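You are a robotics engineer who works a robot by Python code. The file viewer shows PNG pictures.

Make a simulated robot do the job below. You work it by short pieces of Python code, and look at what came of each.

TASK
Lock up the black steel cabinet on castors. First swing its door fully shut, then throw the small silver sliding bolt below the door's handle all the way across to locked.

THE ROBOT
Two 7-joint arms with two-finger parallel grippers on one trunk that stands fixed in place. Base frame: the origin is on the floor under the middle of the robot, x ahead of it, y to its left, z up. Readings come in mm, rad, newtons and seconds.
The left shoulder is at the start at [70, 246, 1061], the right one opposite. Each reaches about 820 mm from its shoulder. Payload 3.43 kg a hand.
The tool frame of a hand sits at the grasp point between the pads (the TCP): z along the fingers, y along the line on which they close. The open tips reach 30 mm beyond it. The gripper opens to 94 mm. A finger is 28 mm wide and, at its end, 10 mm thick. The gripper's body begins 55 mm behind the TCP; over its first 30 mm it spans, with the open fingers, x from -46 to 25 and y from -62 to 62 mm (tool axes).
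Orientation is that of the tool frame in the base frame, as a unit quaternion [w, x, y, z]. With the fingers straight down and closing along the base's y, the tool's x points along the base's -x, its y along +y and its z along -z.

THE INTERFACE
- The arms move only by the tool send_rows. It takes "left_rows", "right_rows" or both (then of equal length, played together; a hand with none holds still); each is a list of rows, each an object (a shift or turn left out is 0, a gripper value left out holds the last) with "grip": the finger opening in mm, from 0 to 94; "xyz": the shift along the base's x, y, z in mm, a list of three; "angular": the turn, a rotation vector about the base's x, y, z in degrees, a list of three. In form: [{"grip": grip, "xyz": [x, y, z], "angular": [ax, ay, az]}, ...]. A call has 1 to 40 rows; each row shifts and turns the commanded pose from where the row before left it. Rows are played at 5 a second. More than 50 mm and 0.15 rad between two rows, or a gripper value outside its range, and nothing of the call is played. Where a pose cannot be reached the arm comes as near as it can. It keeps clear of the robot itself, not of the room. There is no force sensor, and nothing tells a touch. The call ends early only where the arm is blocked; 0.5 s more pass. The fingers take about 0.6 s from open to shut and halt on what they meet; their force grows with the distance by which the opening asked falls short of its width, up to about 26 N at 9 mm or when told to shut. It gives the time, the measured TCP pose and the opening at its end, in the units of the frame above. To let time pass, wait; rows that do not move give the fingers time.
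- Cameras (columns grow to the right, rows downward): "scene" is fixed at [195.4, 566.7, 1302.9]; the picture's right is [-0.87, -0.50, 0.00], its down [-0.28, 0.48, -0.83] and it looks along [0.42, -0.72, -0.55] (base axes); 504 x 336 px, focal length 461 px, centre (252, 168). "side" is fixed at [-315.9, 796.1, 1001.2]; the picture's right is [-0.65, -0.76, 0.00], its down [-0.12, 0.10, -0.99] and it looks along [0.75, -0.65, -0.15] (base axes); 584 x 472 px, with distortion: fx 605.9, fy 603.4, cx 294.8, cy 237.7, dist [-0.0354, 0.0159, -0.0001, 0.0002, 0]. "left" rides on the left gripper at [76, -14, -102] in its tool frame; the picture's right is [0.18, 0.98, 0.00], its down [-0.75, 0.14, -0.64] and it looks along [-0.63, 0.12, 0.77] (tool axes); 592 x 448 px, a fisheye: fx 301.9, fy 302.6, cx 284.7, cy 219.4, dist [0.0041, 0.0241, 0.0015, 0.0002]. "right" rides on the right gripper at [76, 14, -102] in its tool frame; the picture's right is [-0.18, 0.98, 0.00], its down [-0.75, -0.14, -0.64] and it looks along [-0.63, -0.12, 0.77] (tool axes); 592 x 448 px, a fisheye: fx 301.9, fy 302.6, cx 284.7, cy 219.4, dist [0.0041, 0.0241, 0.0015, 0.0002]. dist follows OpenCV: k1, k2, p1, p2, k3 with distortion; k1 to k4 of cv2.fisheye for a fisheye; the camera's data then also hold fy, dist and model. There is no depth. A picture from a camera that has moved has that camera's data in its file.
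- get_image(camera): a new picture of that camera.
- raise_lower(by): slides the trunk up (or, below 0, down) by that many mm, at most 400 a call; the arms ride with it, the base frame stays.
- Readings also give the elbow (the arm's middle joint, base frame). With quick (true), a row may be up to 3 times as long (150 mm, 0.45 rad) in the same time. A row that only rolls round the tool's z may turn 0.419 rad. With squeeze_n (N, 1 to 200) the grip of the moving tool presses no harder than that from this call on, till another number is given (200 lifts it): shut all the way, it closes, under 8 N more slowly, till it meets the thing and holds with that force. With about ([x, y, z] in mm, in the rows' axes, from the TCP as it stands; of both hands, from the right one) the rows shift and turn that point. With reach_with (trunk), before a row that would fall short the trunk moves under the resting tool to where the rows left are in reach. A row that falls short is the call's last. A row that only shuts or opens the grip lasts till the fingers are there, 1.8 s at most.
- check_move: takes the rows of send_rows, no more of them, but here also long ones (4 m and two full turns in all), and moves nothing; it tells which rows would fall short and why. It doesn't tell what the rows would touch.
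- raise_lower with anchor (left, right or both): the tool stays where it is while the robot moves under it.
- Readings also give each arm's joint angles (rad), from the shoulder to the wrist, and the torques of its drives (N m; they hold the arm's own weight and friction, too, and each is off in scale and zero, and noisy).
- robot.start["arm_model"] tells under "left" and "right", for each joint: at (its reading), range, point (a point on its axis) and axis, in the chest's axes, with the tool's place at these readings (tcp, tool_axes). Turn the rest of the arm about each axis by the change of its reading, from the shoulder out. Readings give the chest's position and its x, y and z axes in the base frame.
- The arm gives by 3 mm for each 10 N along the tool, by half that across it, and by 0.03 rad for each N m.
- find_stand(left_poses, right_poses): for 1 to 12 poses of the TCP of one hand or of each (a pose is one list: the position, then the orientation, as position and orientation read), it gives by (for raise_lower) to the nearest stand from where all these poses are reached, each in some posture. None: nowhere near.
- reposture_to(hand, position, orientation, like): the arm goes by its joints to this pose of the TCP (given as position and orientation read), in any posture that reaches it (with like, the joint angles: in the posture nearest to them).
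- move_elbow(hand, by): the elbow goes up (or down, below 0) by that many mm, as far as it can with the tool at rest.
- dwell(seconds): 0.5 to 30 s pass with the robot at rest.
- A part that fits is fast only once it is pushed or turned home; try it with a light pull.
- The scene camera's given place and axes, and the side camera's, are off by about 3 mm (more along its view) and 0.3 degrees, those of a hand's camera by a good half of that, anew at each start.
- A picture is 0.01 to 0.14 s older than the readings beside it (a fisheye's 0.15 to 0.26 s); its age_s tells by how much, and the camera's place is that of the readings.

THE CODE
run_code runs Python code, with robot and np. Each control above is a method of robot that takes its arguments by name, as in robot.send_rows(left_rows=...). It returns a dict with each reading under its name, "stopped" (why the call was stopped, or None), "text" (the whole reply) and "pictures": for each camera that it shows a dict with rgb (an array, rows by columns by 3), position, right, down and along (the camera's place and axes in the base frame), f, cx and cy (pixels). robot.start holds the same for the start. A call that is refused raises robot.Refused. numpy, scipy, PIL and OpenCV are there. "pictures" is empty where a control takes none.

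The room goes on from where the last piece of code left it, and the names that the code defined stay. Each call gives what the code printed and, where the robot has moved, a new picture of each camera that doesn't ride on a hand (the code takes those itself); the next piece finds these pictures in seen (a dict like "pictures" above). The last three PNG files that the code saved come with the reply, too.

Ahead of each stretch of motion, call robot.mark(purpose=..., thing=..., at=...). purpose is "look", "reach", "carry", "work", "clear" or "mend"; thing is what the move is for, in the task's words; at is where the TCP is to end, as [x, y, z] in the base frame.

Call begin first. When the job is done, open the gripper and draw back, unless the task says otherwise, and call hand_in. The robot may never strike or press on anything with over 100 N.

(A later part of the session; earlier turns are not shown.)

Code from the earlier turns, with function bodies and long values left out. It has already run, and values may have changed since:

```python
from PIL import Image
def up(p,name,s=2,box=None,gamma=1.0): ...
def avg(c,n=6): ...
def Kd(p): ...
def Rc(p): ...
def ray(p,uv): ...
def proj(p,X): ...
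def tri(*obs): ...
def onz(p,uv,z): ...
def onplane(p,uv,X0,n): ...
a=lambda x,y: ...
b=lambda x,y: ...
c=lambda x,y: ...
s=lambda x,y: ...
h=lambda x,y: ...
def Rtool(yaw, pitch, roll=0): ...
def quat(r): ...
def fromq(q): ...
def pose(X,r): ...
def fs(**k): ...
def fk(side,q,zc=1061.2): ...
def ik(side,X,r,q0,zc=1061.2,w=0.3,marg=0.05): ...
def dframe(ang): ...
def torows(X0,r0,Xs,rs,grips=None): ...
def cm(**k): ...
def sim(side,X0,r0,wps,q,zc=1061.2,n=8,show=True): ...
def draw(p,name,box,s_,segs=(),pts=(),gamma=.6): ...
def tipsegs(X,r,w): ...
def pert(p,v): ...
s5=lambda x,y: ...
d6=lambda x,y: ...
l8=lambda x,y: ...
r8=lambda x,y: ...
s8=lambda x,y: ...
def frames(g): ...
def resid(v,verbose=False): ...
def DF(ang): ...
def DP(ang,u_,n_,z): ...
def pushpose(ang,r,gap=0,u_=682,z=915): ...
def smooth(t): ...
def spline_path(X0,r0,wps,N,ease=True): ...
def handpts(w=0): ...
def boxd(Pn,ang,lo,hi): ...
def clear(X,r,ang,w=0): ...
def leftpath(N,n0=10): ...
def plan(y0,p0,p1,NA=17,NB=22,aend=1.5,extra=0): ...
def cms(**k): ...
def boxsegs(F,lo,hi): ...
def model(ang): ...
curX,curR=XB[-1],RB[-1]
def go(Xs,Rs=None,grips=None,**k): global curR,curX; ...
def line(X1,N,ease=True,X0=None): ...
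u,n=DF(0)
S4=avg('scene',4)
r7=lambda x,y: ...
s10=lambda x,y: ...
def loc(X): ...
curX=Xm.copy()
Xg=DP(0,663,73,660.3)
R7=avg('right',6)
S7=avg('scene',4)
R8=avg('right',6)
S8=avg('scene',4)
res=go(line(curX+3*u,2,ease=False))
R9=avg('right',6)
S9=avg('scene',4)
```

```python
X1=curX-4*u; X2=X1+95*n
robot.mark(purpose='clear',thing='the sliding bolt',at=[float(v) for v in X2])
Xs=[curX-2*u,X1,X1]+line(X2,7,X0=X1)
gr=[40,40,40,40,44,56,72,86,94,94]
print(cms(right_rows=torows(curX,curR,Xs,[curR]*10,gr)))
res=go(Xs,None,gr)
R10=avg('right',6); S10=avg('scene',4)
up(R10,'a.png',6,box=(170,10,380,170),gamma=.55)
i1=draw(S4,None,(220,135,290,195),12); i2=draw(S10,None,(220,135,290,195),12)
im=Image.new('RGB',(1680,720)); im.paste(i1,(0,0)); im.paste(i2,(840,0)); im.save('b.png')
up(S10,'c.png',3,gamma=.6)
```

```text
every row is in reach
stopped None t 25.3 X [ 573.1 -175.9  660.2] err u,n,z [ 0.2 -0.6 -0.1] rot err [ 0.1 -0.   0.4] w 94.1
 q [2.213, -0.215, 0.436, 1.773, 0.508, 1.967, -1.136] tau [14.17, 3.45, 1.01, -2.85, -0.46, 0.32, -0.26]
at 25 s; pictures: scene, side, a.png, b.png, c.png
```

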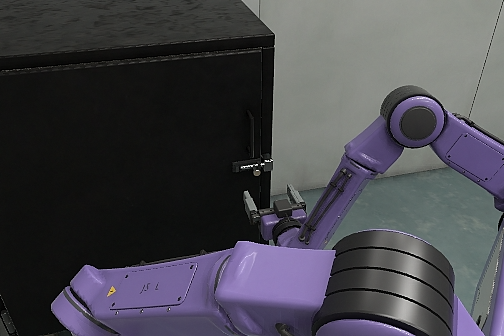

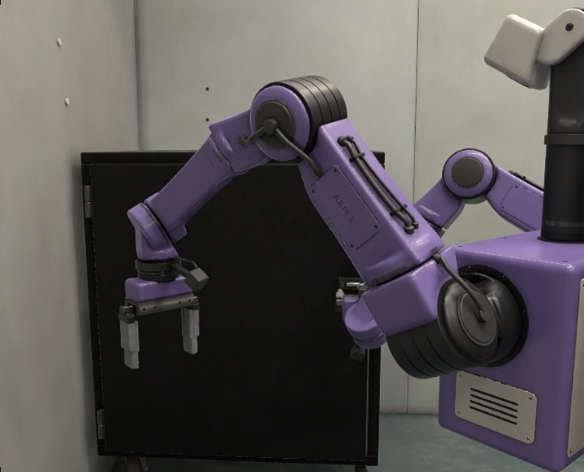

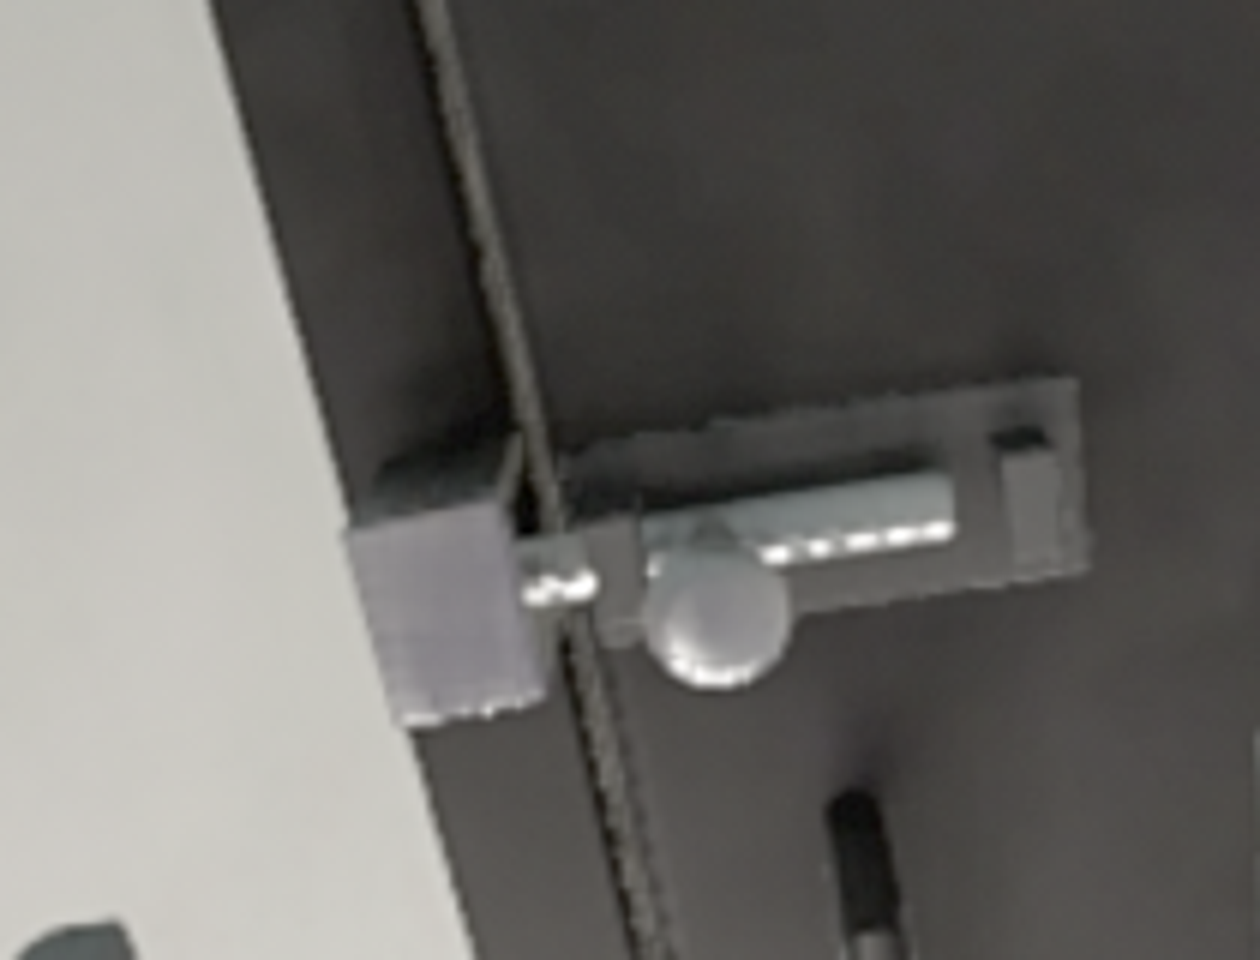

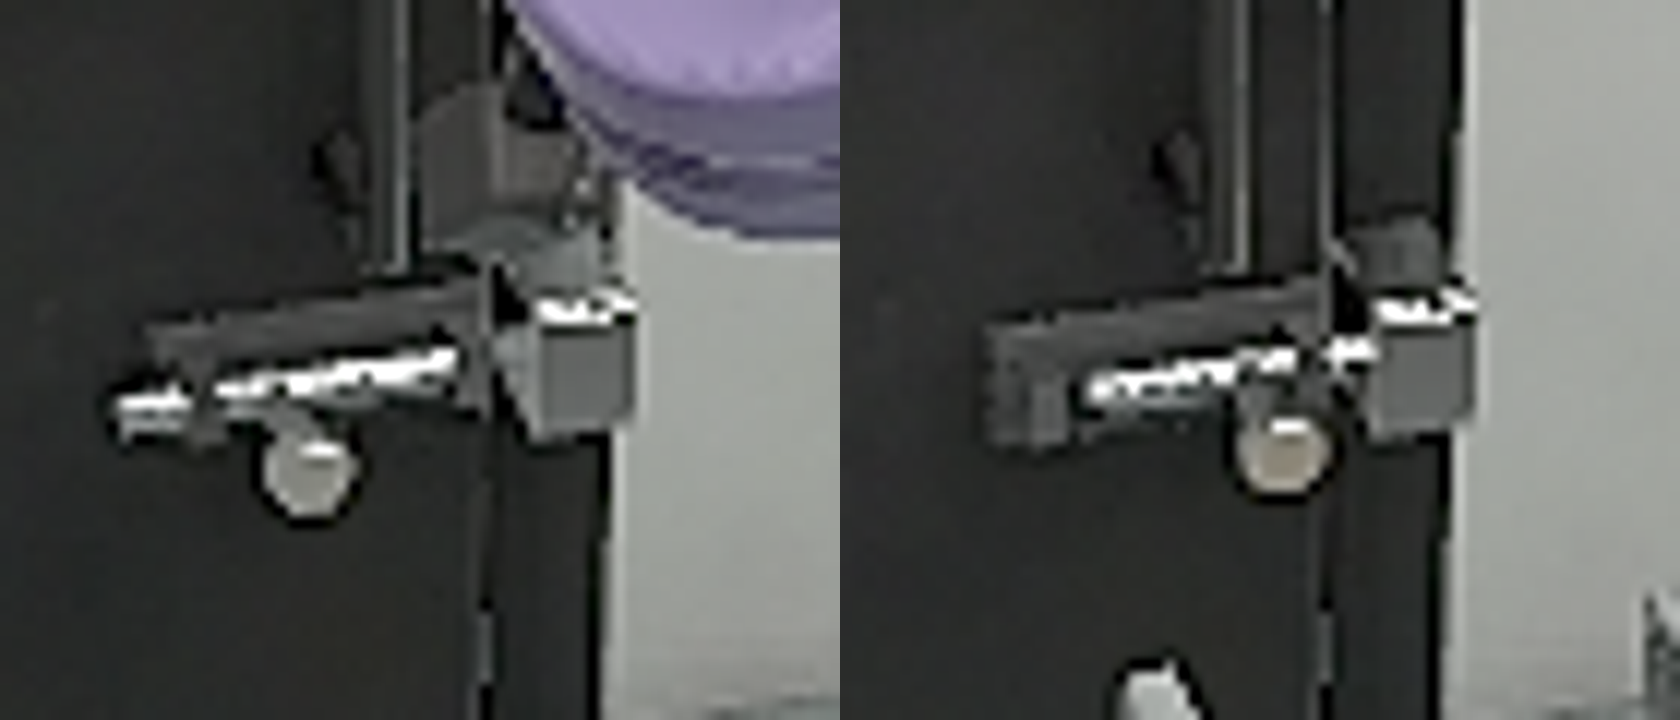

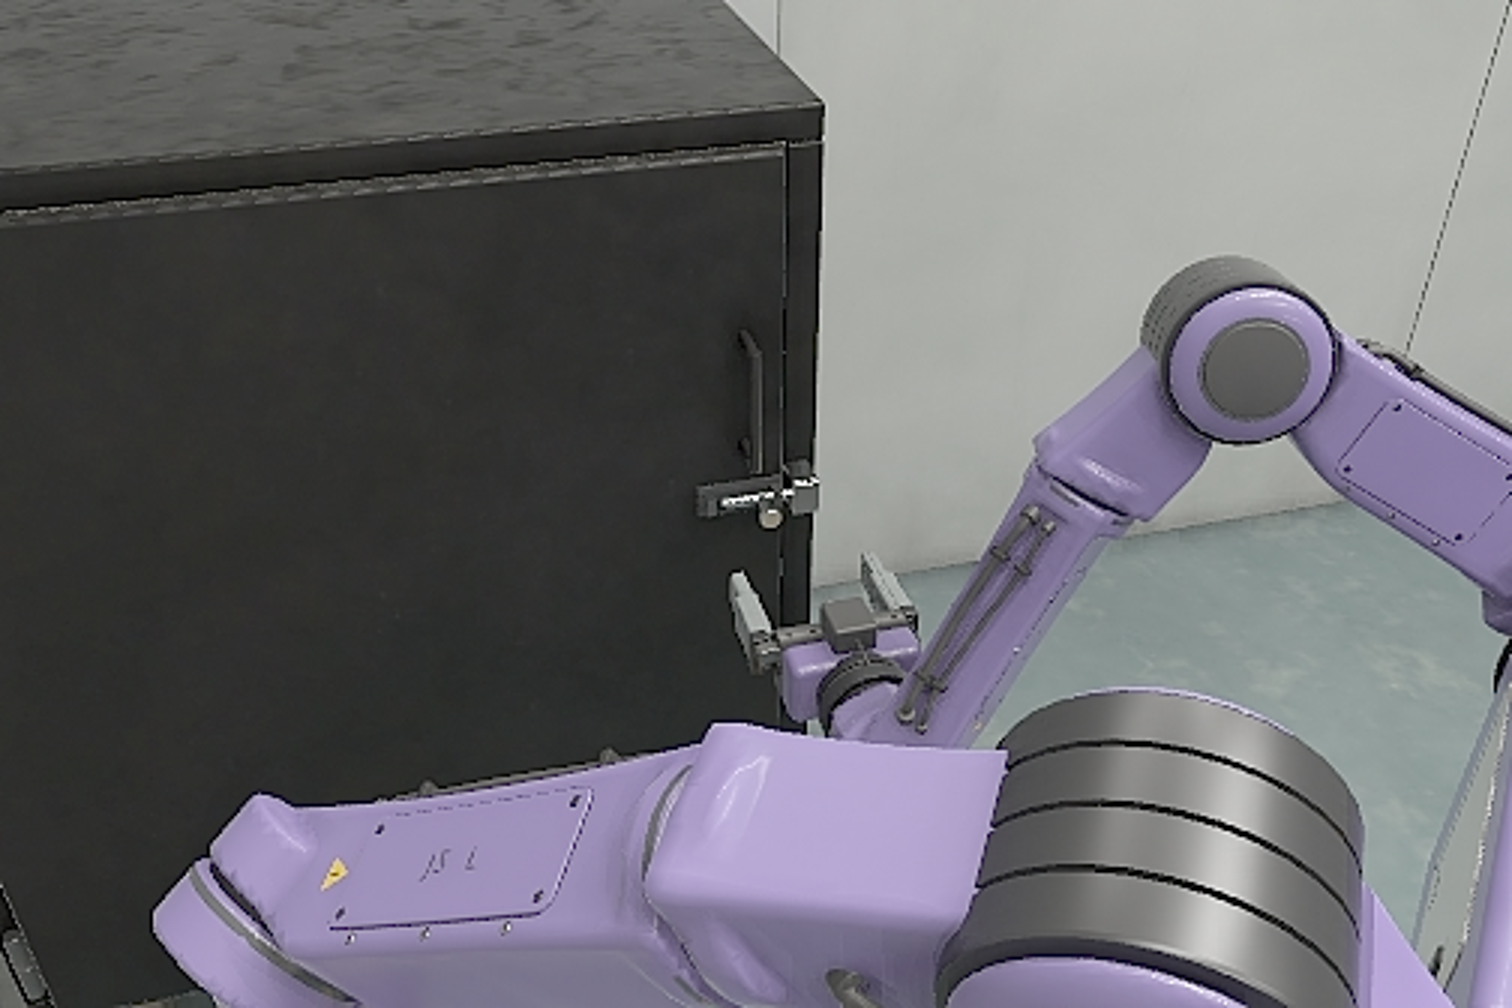

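Request:
hand_in()

```text
Handed in.
```

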